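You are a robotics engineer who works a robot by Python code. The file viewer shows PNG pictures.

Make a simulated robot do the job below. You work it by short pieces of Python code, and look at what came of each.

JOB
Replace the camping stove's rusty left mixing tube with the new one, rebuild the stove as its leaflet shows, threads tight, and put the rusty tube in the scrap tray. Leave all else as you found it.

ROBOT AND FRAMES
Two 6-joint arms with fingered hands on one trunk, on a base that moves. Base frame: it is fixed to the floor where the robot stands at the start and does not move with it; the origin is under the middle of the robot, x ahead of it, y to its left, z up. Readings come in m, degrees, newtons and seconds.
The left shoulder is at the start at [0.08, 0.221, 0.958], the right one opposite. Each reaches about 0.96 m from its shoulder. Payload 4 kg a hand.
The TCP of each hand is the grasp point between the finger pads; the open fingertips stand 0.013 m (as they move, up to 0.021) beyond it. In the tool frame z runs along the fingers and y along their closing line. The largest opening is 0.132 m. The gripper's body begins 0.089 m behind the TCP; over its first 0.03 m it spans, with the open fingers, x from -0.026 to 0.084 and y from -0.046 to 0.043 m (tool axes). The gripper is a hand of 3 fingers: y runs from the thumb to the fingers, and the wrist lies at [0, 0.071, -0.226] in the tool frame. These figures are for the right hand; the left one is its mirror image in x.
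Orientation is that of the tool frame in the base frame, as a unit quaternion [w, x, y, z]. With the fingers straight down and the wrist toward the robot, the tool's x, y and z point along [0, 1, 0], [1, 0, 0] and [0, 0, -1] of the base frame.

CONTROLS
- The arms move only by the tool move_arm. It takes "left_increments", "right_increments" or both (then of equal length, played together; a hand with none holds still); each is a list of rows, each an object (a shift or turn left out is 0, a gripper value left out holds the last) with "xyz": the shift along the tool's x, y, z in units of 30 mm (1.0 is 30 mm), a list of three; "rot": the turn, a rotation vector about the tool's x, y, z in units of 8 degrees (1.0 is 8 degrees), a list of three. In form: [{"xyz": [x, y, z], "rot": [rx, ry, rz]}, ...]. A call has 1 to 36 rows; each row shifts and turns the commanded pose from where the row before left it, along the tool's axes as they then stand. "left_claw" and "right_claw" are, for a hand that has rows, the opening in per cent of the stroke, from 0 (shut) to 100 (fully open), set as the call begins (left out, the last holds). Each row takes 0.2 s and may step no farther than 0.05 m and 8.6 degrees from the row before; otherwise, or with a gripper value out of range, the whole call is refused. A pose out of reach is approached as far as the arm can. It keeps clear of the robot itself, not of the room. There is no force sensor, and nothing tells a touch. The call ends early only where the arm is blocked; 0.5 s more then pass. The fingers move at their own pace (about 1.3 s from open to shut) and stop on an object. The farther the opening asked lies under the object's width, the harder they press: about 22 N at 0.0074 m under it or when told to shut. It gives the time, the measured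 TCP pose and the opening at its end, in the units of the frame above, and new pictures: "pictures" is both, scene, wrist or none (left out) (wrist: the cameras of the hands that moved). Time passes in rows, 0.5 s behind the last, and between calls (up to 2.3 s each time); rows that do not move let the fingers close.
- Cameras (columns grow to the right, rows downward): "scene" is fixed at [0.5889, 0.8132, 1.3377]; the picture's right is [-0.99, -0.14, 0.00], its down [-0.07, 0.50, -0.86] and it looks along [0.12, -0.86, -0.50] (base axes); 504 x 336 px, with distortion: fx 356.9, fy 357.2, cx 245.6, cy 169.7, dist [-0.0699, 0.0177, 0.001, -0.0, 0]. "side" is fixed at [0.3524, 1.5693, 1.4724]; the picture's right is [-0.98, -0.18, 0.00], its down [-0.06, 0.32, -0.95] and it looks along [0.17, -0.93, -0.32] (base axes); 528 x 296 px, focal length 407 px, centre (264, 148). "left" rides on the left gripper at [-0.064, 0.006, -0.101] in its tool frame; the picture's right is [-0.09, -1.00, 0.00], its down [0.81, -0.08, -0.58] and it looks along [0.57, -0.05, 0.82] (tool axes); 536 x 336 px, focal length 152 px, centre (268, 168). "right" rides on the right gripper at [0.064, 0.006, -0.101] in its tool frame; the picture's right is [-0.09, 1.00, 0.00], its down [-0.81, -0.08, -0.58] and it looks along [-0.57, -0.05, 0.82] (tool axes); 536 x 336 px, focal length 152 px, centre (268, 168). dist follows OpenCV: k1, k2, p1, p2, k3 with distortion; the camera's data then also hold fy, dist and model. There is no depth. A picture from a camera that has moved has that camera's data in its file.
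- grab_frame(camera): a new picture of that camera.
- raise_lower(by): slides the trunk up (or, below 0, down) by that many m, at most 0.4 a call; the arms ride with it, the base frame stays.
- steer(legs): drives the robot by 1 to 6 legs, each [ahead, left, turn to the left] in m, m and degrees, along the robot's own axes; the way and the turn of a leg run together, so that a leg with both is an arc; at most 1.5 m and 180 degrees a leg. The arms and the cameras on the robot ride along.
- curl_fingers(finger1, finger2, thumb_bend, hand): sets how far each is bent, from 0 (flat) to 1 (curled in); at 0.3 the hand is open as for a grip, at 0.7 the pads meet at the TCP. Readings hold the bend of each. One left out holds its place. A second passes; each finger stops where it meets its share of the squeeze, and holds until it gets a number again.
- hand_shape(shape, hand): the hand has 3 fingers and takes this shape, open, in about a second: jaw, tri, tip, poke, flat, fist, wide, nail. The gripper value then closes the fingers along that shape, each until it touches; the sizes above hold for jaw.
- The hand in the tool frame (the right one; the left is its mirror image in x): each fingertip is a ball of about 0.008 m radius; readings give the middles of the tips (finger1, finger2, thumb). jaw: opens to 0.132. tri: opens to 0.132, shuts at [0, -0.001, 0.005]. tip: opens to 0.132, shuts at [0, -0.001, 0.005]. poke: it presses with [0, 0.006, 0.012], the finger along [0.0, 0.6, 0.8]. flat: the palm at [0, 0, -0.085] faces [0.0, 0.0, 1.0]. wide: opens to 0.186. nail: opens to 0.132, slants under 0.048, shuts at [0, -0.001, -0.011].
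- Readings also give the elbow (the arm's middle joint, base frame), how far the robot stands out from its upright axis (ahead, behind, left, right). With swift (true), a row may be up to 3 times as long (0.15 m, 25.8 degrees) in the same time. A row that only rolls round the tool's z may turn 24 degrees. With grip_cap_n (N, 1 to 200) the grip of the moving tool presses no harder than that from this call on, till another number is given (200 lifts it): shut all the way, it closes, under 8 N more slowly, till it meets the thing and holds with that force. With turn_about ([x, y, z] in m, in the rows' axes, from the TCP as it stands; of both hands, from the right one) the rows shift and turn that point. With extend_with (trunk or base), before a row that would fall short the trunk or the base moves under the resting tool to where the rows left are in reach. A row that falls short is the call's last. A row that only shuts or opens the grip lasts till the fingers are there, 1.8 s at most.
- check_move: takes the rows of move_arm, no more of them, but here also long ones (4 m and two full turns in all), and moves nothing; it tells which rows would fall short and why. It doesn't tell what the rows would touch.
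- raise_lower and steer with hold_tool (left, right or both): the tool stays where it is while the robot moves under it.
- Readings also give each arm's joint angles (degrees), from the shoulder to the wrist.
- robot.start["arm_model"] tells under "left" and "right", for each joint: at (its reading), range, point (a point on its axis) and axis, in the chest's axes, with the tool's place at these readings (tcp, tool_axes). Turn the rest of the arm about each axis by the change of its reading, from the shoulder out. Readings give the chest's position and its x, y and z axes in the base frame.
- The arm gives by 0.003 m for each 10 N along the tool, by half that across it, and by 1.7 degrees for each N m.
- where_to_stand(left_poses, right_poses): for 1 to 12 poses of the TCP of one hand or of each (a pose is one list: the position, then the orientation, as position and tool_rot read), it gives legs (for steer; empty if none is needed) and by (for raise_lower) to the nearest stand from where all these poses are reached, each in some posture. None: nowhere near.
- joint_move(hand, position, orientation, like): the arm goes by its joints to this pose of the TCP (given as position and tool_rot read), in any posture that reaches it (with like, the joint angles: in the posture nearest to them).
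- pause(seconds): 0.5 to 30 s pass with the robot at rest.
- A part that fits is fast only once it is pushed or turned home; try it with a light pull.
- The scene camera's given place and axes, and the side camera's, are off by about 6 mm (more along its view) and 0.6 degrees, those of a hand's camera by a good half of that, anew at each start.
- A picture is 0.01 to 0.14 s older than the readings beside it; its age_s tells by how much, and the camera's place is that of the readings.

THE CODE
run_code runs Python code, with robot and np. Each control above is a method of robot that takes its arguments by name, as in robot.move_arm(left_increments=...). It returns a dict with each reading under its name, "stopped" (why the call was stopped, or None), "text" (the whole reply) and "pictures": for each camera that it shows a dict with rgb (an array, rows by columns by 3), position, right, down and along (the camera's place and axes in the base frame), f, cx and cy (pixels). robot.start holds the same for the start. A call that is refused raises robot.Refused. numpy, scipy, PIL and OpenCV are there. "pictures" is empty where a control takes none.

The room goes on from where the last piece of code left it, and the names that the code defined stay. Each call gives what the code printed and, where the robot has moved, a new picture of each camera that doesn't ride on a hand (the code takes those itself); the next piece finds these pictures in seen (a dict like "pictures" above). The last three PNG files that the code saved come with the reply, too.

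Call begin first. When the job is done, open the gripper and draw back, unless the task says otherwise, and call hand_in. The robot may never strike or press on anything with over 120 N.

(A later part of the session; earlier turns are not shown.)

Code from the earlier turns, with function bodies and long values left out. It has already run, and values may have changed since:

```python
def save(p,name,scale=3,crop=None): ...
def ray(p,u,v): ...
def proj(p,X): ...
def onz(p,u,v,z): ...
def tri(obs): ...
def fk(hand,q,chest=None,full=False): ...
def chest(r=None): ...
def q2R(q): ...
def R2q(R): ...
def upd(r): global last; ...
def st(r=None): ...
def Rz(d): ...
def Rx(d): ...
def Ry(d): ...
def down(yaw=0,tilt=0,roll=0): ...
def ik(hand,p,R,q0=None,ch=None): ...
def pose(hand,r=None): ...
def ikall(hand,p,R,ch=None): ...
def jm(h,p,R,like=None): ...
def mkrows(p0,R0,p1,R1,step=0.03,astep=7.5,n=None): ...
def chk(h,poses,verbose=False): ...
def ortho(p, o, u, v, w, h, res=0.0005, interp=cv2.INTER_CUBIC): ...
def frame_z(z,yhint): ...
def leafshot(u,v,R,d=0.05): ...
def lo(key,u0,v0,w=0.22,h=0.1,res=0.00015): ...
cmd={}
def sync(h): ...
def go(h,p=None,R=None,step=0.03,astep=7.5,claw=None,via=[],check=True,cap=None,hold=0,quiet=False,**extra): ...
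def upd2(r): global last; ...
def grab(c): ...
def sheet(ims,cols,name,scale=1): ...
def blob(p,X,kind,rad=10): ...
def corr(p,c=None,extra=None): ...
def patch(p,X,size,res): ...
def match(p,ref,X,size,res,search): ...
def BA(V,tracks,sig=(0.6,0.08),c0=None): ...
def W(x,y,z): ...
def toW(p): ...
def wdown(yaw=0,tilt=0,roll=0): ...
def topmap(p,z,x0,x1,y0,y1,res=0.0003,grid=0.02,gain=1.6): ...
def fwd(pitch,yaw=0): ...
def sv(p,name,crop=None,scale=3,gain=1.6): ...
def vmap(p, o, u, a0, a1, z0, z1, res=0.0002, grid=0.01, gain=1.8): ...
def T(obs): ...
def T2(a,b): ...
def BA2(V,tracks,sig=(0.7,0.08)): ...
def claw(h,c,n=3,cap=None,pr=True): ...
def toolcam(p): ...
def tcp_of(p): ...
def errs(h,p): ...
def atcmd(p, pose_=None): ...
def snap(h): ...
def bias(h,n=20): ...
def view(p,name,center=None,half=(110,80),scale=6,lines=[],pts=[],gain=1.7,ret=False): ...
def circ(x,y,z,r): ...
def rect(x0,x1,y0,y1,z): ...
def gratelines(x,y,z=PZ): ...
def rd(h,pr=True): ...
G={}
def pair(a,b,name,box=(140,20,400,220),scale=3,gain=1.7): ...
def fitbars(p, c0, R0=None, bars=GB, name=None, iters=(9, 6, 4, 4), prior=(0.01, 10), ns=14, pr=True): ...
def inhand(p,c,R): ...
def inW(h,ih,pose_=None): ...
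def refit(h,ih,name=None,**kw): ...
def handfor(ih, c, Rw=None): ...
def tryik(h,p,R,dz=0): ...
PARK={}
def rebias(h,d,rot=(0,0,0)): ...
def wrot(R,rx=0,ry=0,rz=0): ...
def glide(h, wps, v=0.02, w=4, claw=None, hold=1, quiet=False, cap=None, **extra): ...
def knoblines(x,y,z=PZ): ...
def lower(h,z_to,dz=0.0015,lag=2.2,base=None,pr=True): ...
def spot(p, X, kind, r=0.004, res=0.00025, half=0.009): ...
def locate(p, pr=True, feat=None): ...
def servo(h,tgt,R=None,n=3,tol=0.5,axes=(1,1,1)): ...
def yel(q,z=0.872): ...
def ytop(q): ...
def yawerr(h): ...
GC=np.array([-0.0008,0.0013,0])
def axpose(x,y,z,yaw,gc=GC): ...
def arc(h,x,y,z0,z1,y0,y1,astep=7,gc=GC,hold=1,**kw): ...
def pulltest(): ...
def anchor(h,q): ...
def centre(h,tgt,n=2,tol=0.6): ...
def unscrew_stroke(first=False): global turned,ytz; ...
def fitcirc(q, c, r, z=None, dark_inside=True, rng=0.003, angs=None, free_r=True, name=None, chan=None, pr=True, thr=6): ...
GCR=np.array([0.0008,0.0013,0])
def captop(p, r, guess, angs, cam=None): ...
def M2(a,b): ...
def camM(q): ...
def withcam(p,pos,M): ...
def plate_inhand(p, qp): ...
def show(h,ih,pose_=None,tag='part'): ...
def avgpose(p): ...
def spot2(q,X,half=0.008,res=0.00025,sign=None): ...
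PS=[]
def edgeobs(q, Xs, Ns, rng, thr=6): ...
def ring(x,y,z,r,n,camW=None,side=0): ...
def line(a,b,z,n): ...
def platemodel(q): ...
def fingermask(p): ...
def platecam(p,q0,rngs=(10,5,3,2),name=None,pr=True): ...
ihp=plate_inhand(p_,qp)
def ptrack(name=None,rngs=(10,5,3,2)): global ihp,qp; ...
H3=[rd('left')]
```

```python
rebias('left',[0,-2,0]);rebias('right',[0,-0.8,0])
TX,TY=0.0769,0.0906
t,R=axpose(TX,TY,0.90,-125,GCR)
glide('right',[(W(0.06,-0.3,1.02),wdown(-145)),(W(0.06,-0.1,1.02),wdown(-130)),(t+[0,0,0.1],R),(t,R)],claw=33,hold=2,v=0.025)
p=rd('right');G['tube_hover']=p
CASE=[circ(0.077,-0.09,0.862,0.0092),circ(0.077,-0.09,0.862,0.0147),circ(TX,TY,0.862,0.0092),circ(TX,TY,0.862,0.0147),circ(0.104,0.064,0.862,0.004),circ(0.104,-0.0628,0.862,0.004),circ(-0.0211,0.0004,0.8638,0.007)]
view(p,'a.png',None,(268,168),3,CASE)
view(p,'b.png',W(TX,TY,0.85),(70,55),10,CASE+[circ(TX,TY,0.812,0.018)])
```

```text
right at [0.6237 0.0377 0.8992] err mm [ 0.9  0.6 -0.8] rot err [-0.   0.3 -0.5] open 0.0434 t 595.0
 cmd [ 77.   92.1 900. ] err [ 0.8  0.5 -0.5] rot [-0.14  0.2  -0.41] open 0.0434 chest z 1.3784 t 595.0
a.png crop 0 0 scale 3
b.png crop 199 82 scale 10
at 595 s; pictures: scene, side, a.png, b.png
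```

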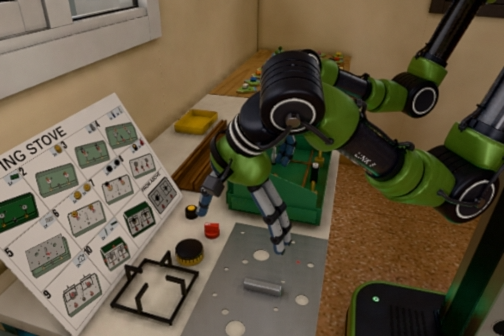

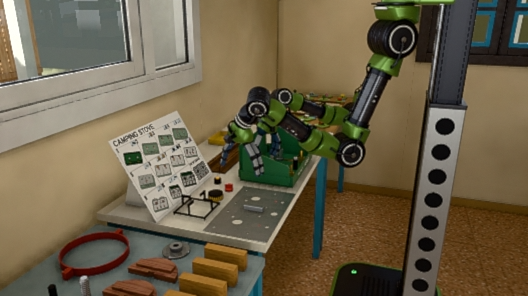

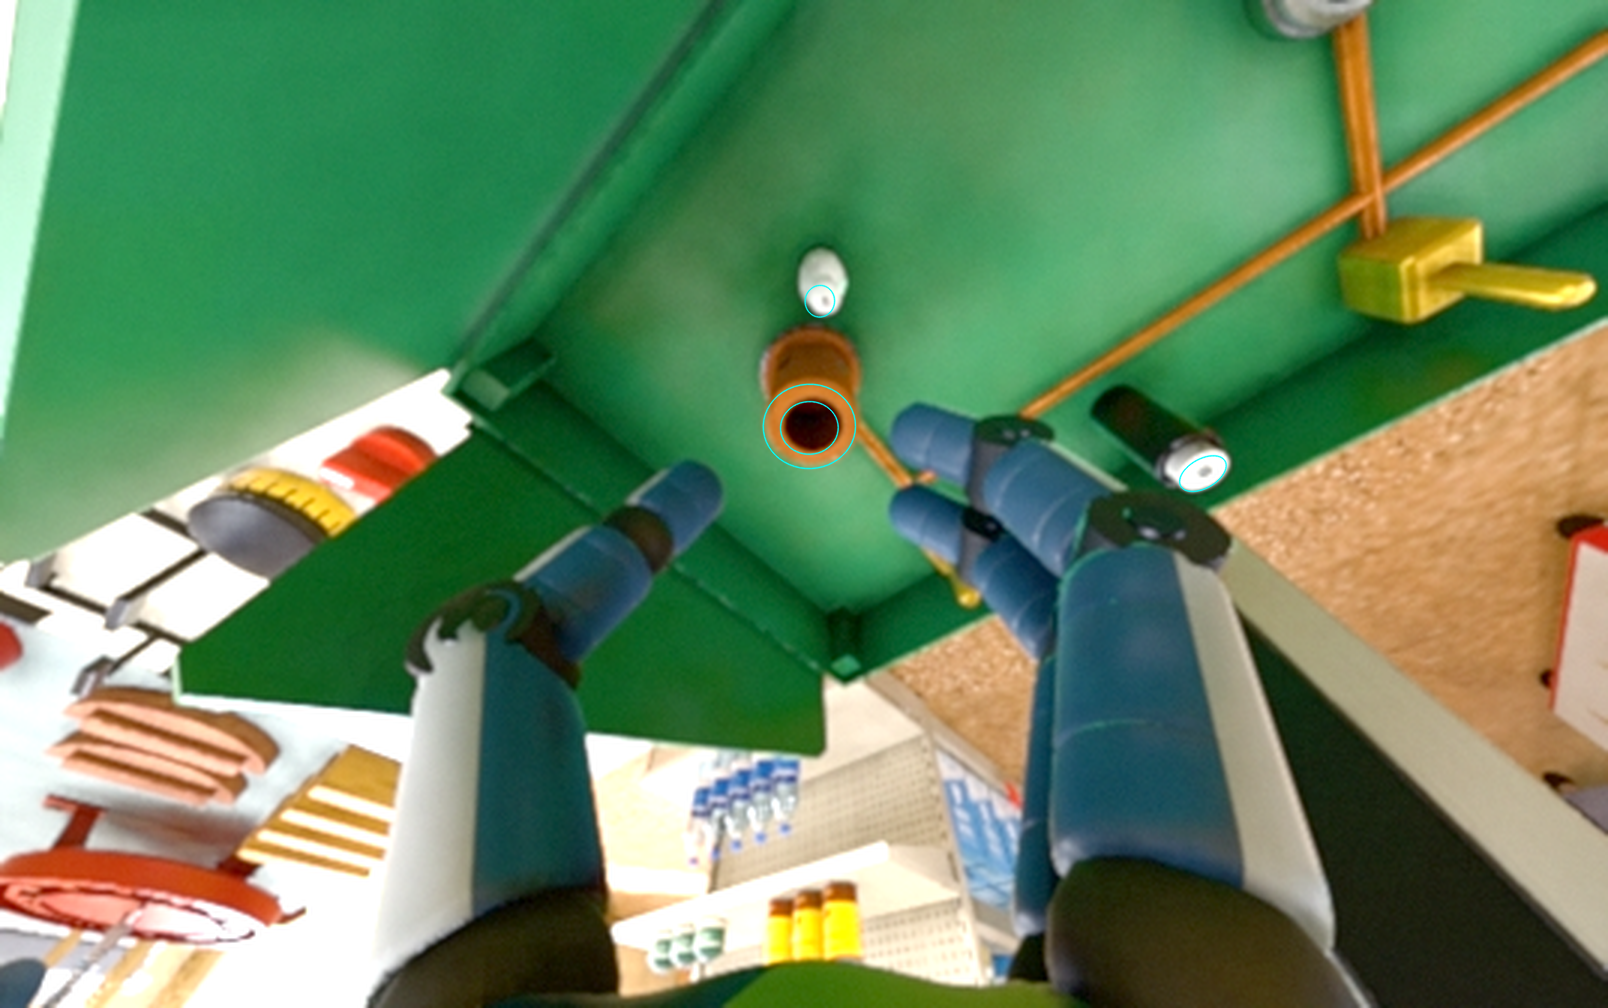

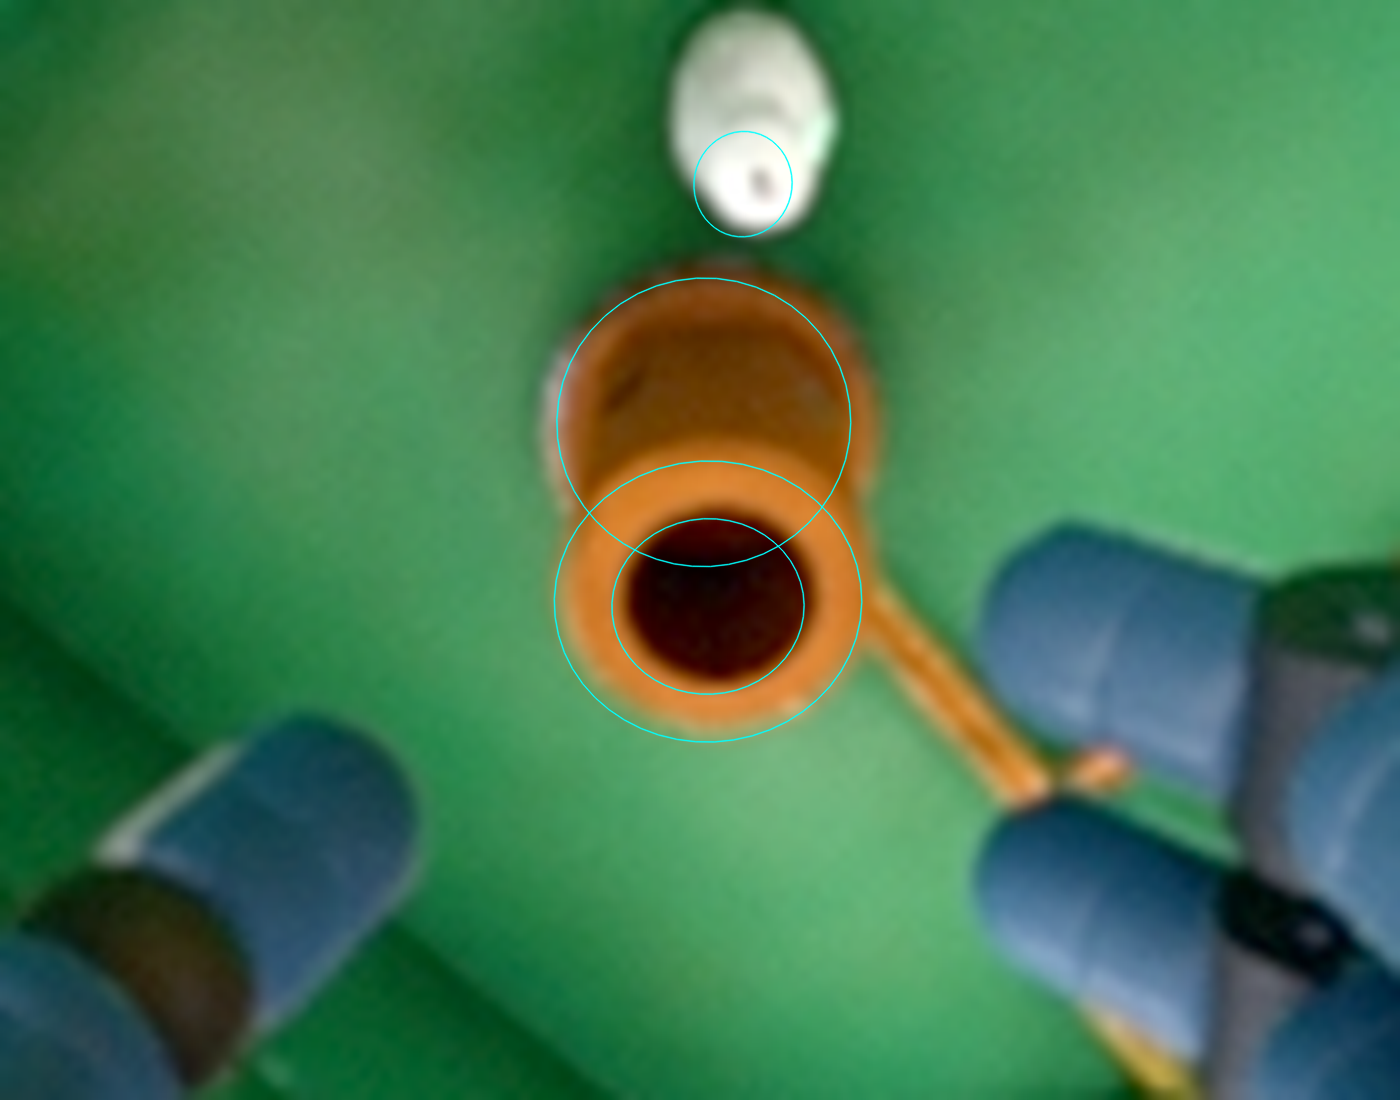

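```python
def bore(p,guess,r=0.0091,cam=None,pr=True,**kw):
    q=cam or atcmd(p);x=fitcirc(q,guess,r,pr=False,**kw);o=toW(q['position']);k=r/x[2]
    c=o+(np.array([x[0],x[1],guess[2]])-o)*k
    if pr: print('  bore on plane',(x*1000).round(1),'by size',(c*1000).round(1))
    return x,c
x,c=bore(p,[TX,TY,0.862])
t,R=axpose(x[0],x[1],0.848,-125,GCR)
go('right',t+[0,0,0.02],R,step=0.008,quiet=True);go('right',t,R,step=0.005,hold=2,quiet=True)
for i in range(2):
    p=rd('right');x,c=bore(p,[x[0],x[1],0.862]);t2,_=axpose(x[0],x[1],0.848,-125,GCR)
    if np.abs(t2-cmd['right'][0]).max()<0.0005: break
    go('right',t2,hold=1,quiet=True)
G['tube_open']=p
claw('right',0,3);p=rd('right');G['tube0']=p;bore(p,[x[0],x[1],0.862])
c0=cmd['right'][0].copy()
for dz in(0.002,0.004):
    go('right',c0+[0,0,dz],hold=1,quiet=True);p=rd('right')
pair(G['tube0'],p,'a.png',(180,50,360,220),4.3,1.2)
```

```text
bore on plane [76.3 89.   9.1] by size [ 76.5  88.8 862.7]
 cmd [ 76.4  90.6 848. ] err [0.5 0.4 0.2] rot [-0.09  0.18 -0.37] open 0.0434 chest z 1.3784 t 597.7
  bore on plane [76.8 89.   9.3] by size [ 77.6  88.3 863.3]
right claw 0 open 0.0217 tips [[11.3, 19.6, 4.7], [-11.9, 17.7, 5.5], [-0.2, -19.6, 3.1]] bend [0.64, 0.64, 0.63] t 599.3
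 cmd [ 76.4  90.6 848. ] err [0.6 0.5 0.1] rot [-0.09  0.16 -0.37] open 0.0217 chest z 1.3784 t 599.3
  bore on plane [76.1 87.7  9.3] by size [ 77.4  86.7 864.1]
 cmd [ 76.4  90.6 850. ] err [ 1.9  0.9 -0.5] rot [-0.03  0.12 -0.42] open 0.0217 chest z 1.3784 t 599.9
 cmd [ 76.4  90.6 852. ] err [0.5 0.5 0.1] rot [-0.09  0.12 -0.37] open 0.0217 chest z 1.3784 t 600.5
at 600 s; pictures: scene, side, a.png
```

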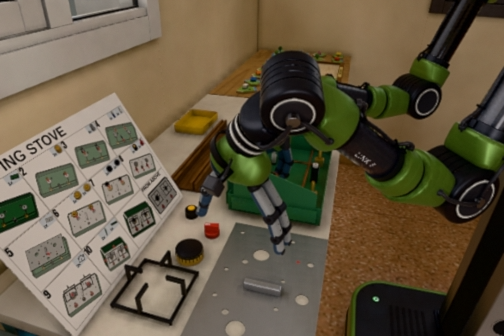

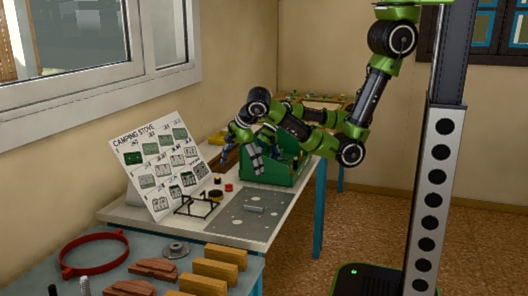

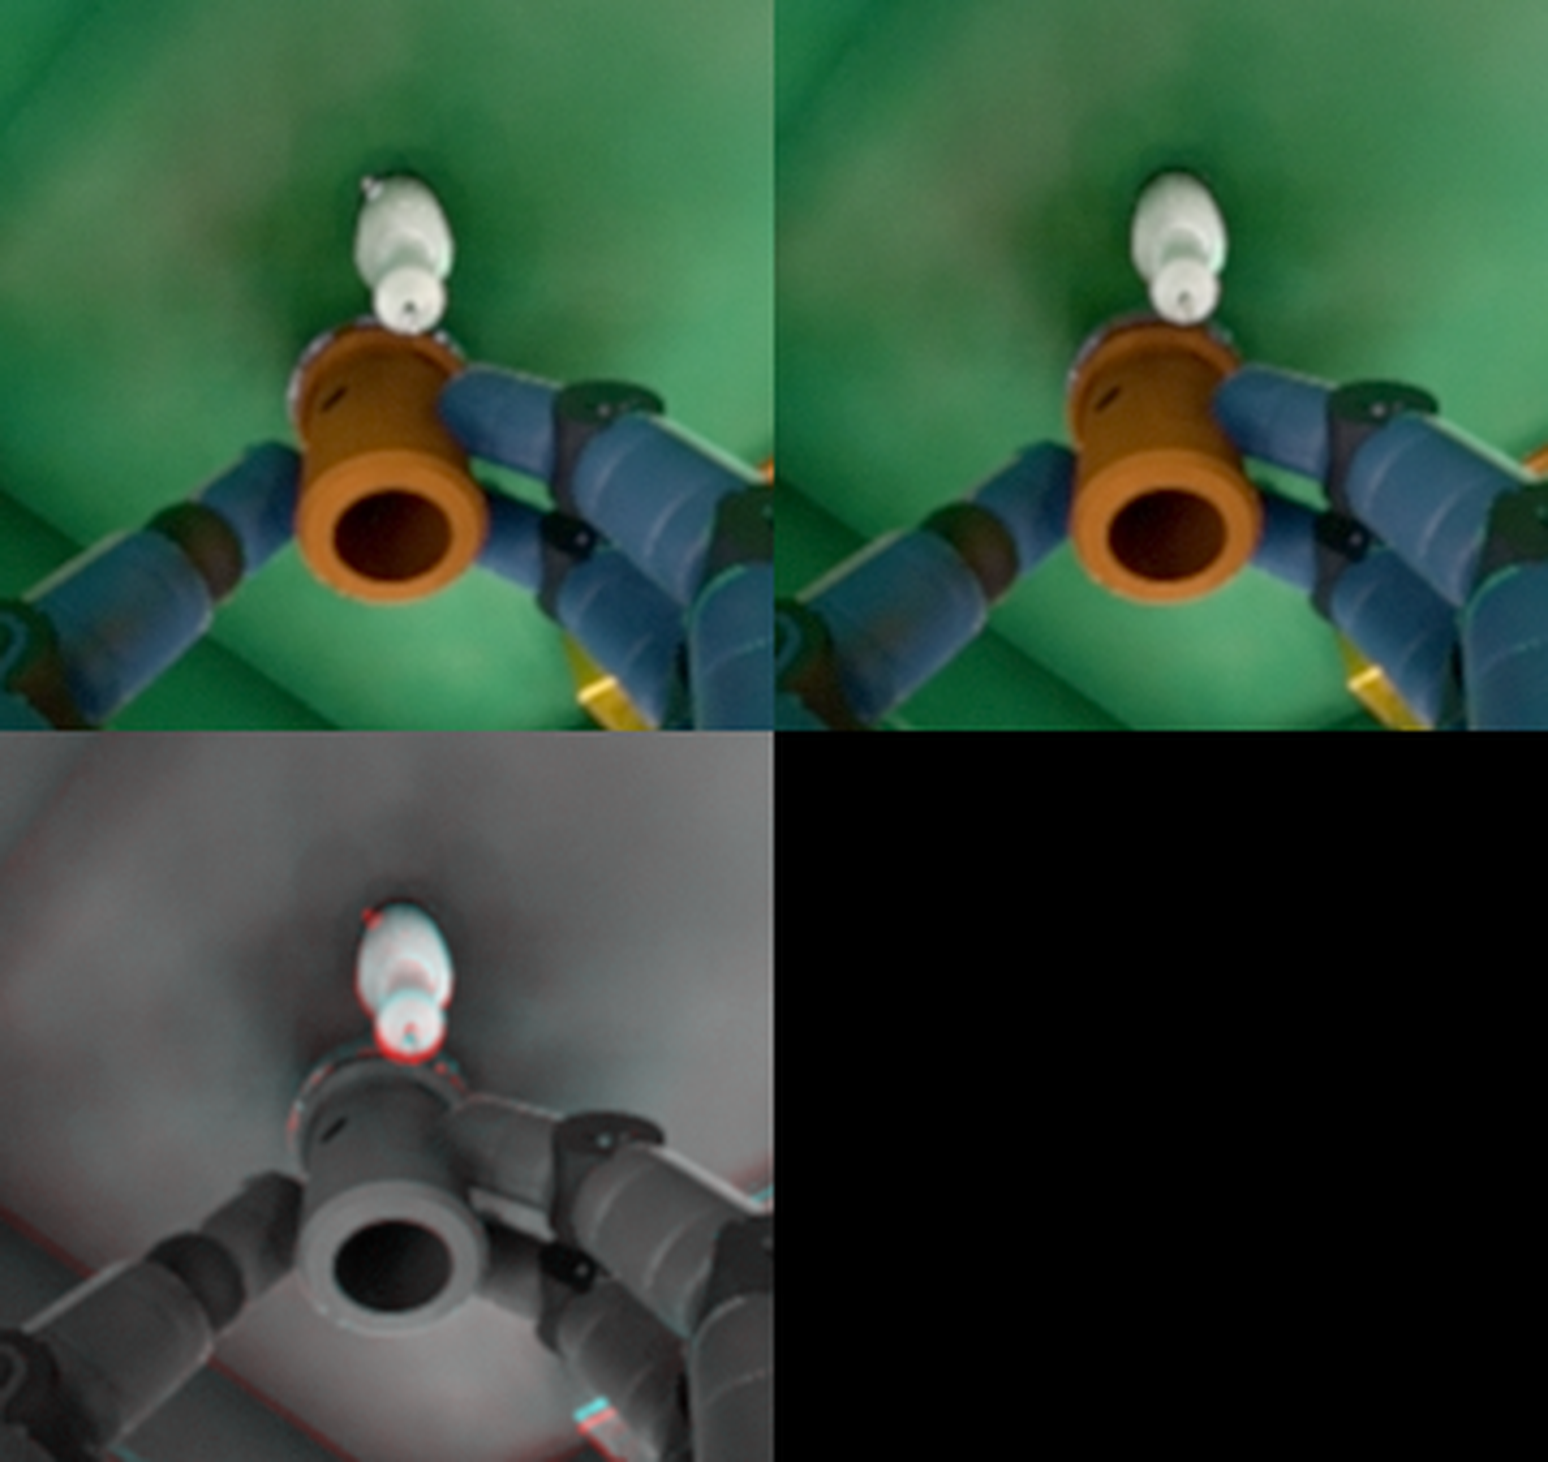

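```python
TS=[G['tube0'],p]
for dz in(0.008,0.013,0.018,0.025,0.04,0.08):
    go('right',c0+[0,0,dz],step=0.003 if dz<0.03 else 0.008,hold=1,quiet=True);p=rd('right');TS.append(p)
ims=[(255*np.clip(x['rgb'][60:200,210:330]/255*1.3,0,1)**0.75).astype(np.uint8) for x in TS]
sheet(ims,4,'a.png',3.3)
```

```text
cmd [ 76.4  90.6 856. ] err [-0.3  0.7 -0.7] rot [-0.08  0.19 -0.41] open 0.0216 chest z 1.3783 t 601.3
 cmd [ 76.4  90.6 861. ] err [ 0.6 -0.3 -0.5] rot [-0.06  0.2   0.04] open 0.0217 chest z 1.3784 t 602.4
 cmd [ 76.4  90.6 866. ] err [ 0.8 -1.  -0.4] rot [-0.08  0.24  0.15] open 0.0221 chest z 1.3784 t 603.1
 cmd [ 76.4  90.6 873. ] err [ 1.4  0.4 -1. ] rot [-0.06  0.14  0.21] open 0.0221 chest z 1.3784 t 604.0
 cmd [ 76.4  90.6 888. ] err [ 1.4  0.7 -0.6] rot [-0.09  0.19  0.14] open 0.0221 chest z 1.3784 t 604.9
 cmd [ 76.4  90.6 928. ] err [ 0.5  0.9 -1.5] rot [-0.14  0.21  0.21] open 0.0221 chest z 1.3784 t 606.4
at 606 s; pictures: scene, side, a.png
```

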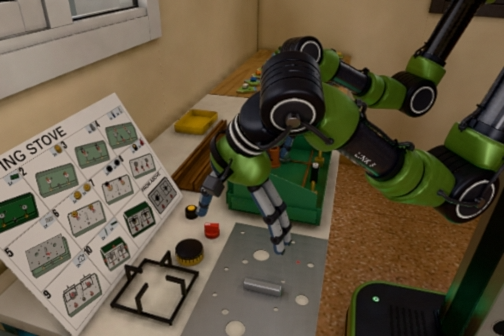

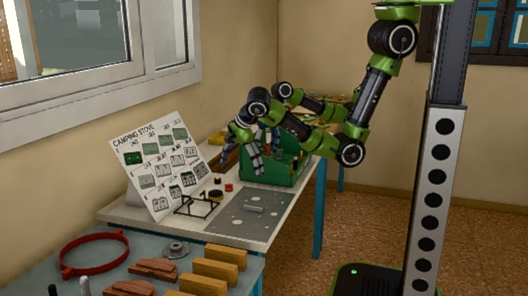

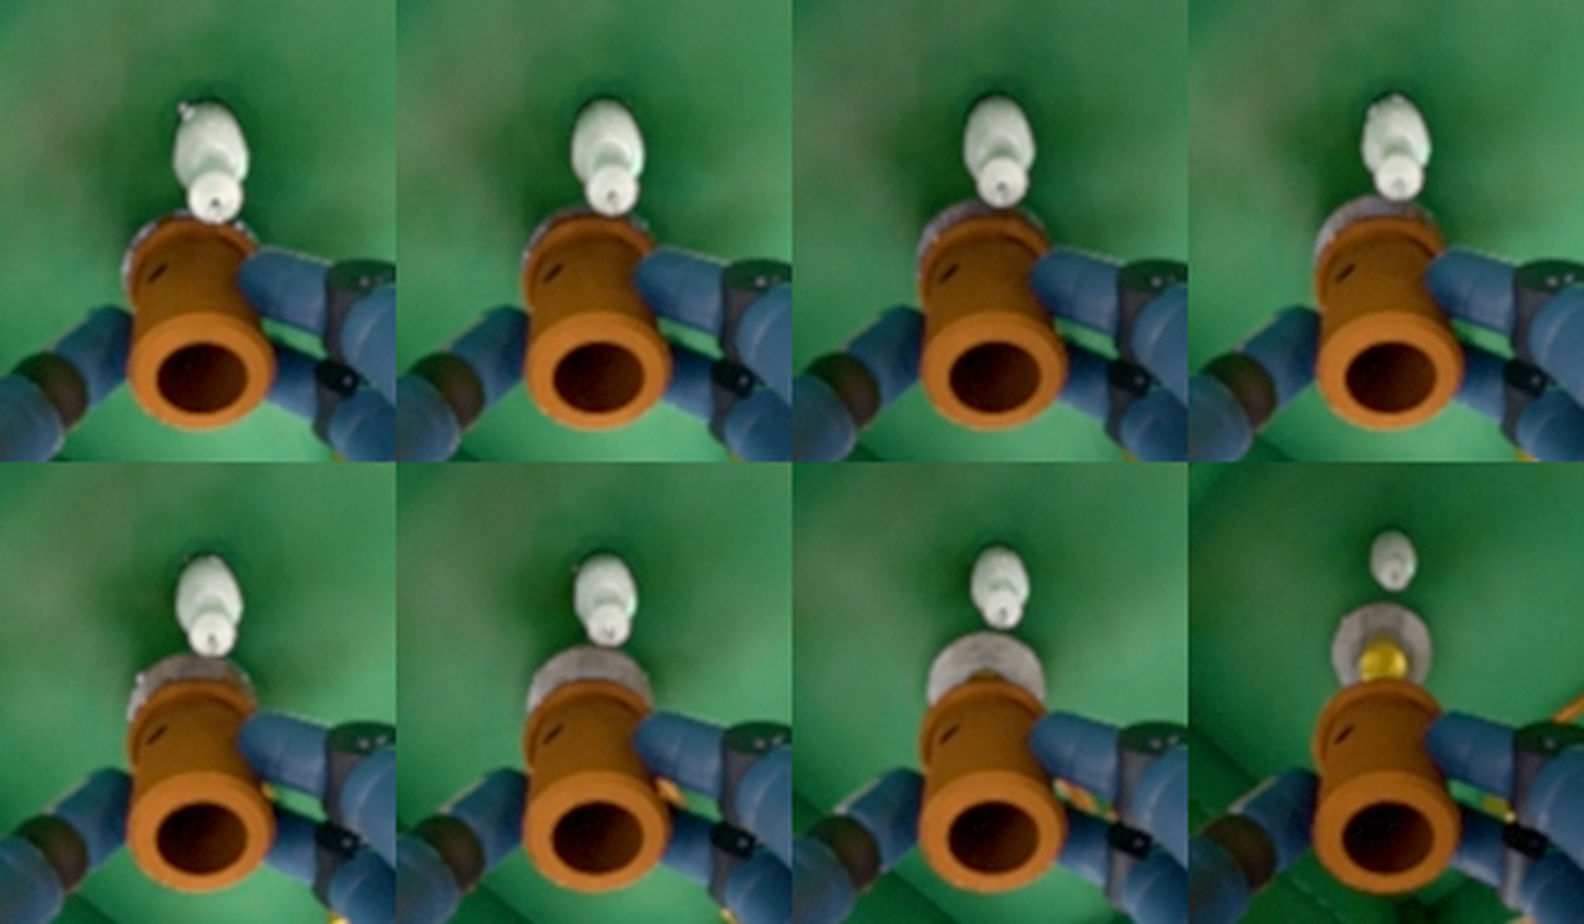

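```python
glide('right',[(W(0.07,0.08,1.01),wdown(-125)),(W(0.07,-0.15,1.015),wdown(-140)),(W(0.12,-0.33,1.015),wdown(-160)),(W(0.225,-0.39,0.95),wdown(-165)),(W(0.225,-0.39,0.852),wdown(-165))],v=0.022)
zc,p=lower('right',0.830,dz=0.002,lag=1.8)
pair(G['tube0'],p,'a.png',(180,50,360,220),4.3,1.2)
```

```text
right at [ 0.701  -0.4614  0.8511] err mm [ 0.7 -0.1 -0.9] rot err [ 0.   0.  -0.1] open 0.0222 t 614.9
 cmd [ 225. -390.  850.] err [ 0.5 -0.2 -0.7] rot [ 0.02 -0.02 -0.1 ] open 0.0222 chest z 1.3769 t 615.4
 cmd [ 225. -390.  848.] err [ 0.7 -0.7  0.6] rot [-0.   -0.02 -0.1 ] open 0.0222 chest z 1.3769 t 615.9
 cmd [ 225. -390.  846.] err [ 0.2 -0.3 -0.7] rot [-0.02 -0.01 -0.08] open 0.0222 chest z 1.3769 t 616.8
 cmd [ 225. -390.  844.] err [-0.1  0.2 -0.4] rot [-0.01 -0.04 -0.12] open 0.0222 chest z 1.3769 t 617.3
 cmd [ 225. -390.  842.] err [ 0.1 -0.4 -1.2] rot [-0.02 -0.06 -0.07] open 0.0222 chest z 1.3769 t 617.8
 cmd [ 225. -390.  840.] err [ 0.4  1.2 -0.9] rot [ 0.08 -0.03 -0.1 ] open 0.0222 chest z 1.3769 t 618.4
 cmd [ 225. -390.  838.] err [ 0.4  0.3 -0.2] rot [-0.05 -0.05 -0.08] open 0.0222 chest z 1.3769 t 619.0
 cmd [ 225. -390.  836.] err [ 0.9  1.3 -0.1] rot [ 0.04  0.01 -0.15] open 0.0221 chest z 1.3769 t 620.0
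 cmd [ 225. -390.  834.] err [ 1.3  0.7 -0.7] rot [-0.04 -0.04 -0.1 ] open 0.0221 chest z 1.3769 t 620.8
 cmd [ 225. -390.  832.] err [ 1.3  0.  -0.3] rot [ 0.02 -0.02 -0.1 ] open 0.0221 chest z 1.3769 t 621.7
 cmd [ 225. -390.  830.] err [ 0.9  1.6 -0.4] rot [-0.01 -0.02 -0.13] open 0.0222 chest z 1.3769 t 622.3
at 622 s; pictures: scene, side, a.png
```

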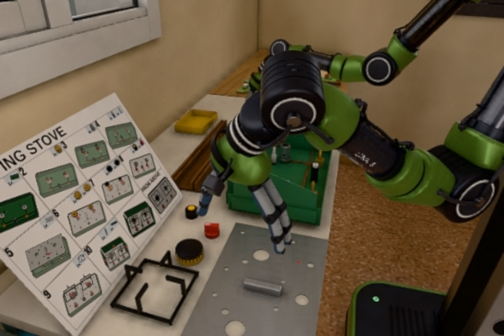

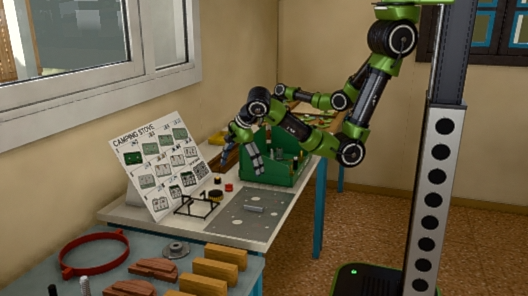

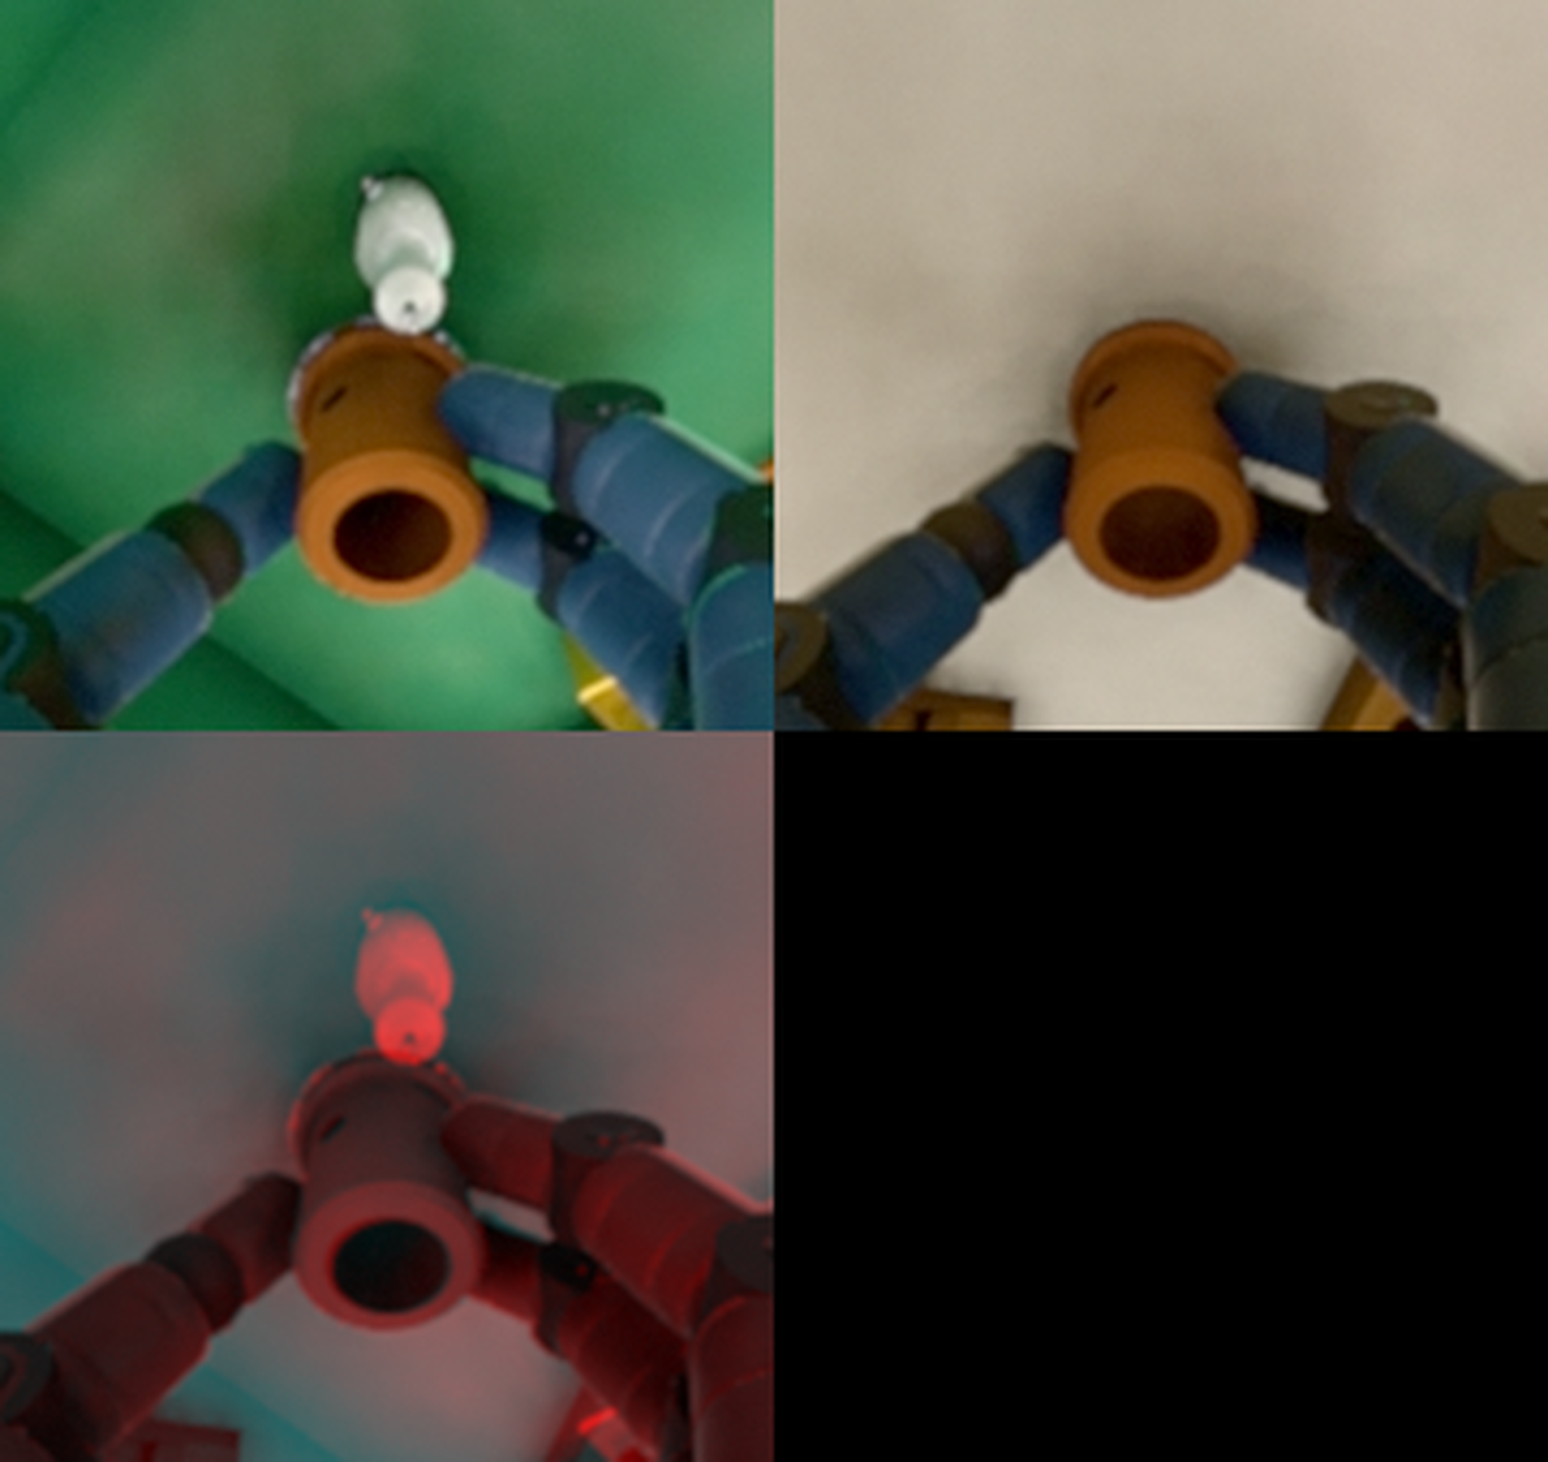

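```python
import inspect
print(list(G.keys())); print(list(PARK.keys()))
print(GC,GCR)
st()
```

```text
['grateL0', 'grateL1', 'grateR0', 'knobL_open', 'knobL0', 'knobL_park', 'knobR_open', 'knobR0', 'knobR_park', 'ign_open', 'ign0', 'ign_free', 'ign_park', 'headL_hover', 'headL_open', 'headL0', 'headL_park', 'headR_hover', 'headR_open', 'headR0', 'headR_park', 'plate_open', 'plate0', 'plate_park', 'tube_hover', 'tube_open', 'tube0']
['grateL', 'grateR', 'knobL', 'knobR', 'ign', 'headL', 'headR', 'plate', 'plate_pose']
[-0.0008  0.0013  0.    ] [0.0008 0.0013 0.    ]
time_s 622.3
left_position [0.6534, 0.3618, 0.9701]
left_tool_rot [0.0, -0.549, 0.836, 0.001]
left_opening 0.131
left_joint angles [31.4, 13.5, 0.0, 113.3, 28.2, -96.1, 143.9]
left_elbow [0.3147, 0.271, 1.0226]
right_position [0.7017, -0.4602, 0.8292]
right_tool_rot [0.0, 0.747, -0.665, 0.001]
right_opening 0.0222
right_joint angles [19.5, 27.5, 0.0, 68.0, 24.0, -62.6, 141.2]
right_elbow [0.3211, -0.3119, 1.0656]
robot x, y, heading [0.0927, 0.0137, -7.7]
chest position [0.0928, 0.0132, 1.3769]
at 622 s; pictures: none, as the robot has not moved
```

```python
z,p=lower('right',0.822,dz=0.002,base=-0.4)
sv(p,'a.png')
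```

```text
 cmd [ 225. -390.  828.] err [1.2 1.2 1.3] rot [-0.03 -0.03 -0.13] open 0.0222 chest z 1.3769 t 623.0
 cmd [ 225. -390.  826.] err [1.4 0.7 3.8] rot [ 0.02 -0.13 -0.1 ] open 0.0225 chest z 1.3781 t 623.6
 contact; actual z 0.8298
at 624 s; pictures: scene, side, a.png
```

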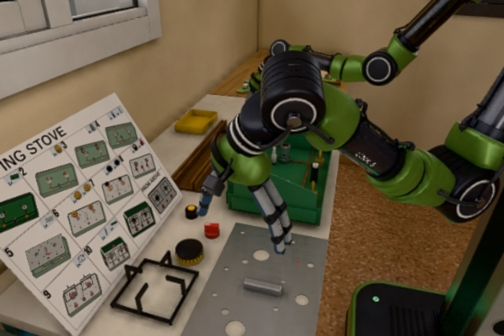

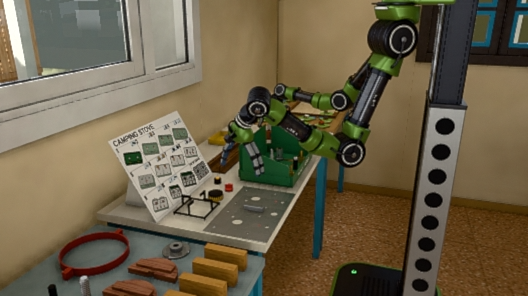

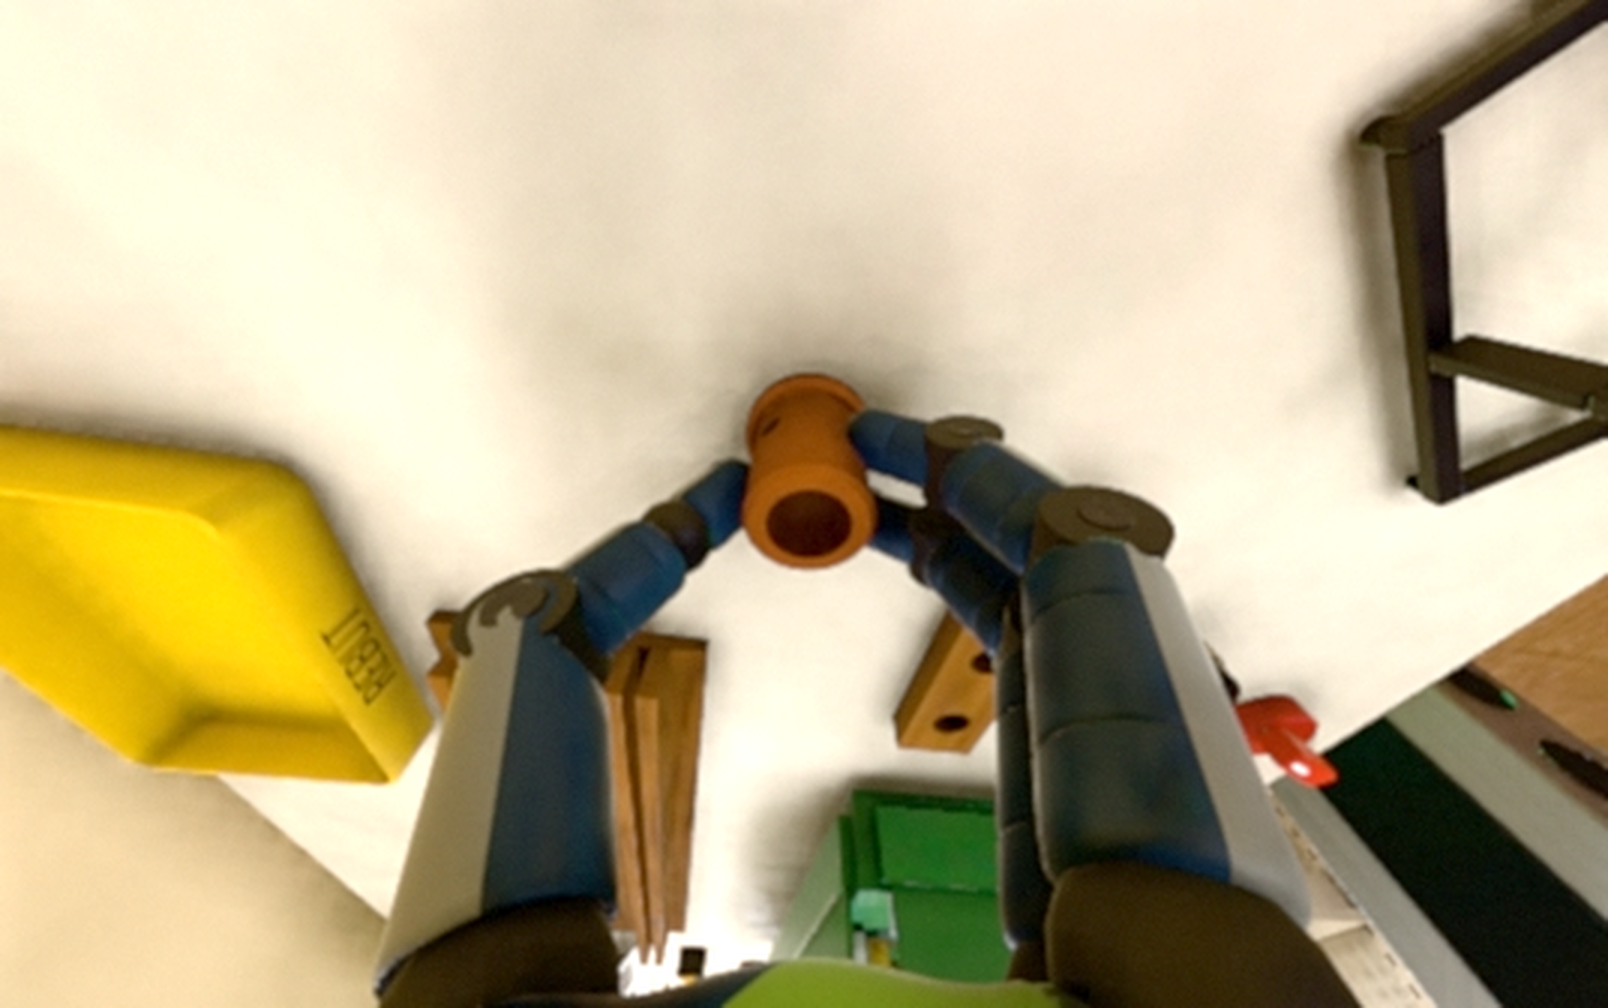

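```python
go('right',W(0.225,-0.39,0.8285),hold=1,check=False,quiet=True)
G['rusty_park']=rd('right');PARK['rusty']=cmd['right']
claw('right',33,3)
p1=rd('right')
go('right',W(0.225,-0.39,0.90),step=0.02,hold=1,check=False)
p2=rd('right')
pair(G['rusty_park'],p1,'a.png')
sv(p2,'b.png')
print(bore(p1,(0.225,-0.39,0.844)))
```

```text
cmd [ 225.  -390.   828.5] err [1.6 0.3 1.9] rot [ 0.   -0.02 -0.09] open 0.0225 chest z 1.3776 t 624.1
right claw 33 open 0.044 tips [[12.3, 28.9, 5.5], [-11.8, 29.1, 5.5], [0.5, -30.8, 3.3]] bend [0.57, 0.57, 0.56] t 625.6
 cmd [ 225.  -390.   828.5] err [ 0.9 -0.6 -1. ] rot [ 0.05  0.03 -0.07] open 0.044 chest z 1.3781 t 625.6
right at [ 0.7011 -0.462   0.8988] err mm [ 0.8 -0.7 -1.2] rot err [ 0.  -0.2 -0. ] open 0.044 t 627.0
 cmd [ 225. -390.  900.] err [ 0.8 -1.1 -0.6] rot [-0.02 -0.15 -0.04] open 0.044 chest z 1.3781 t 627.0
  bore on plane [ 224.8 -392.     9.6] by size [ 225.4 -395.5  848.5]
(array([ 0.2248, -0.392 ,  0.0096]), array([ 0.2254, -0.3955,  0.8485]))
at 627 s; pictures: scene, side, a.png, b.png
```

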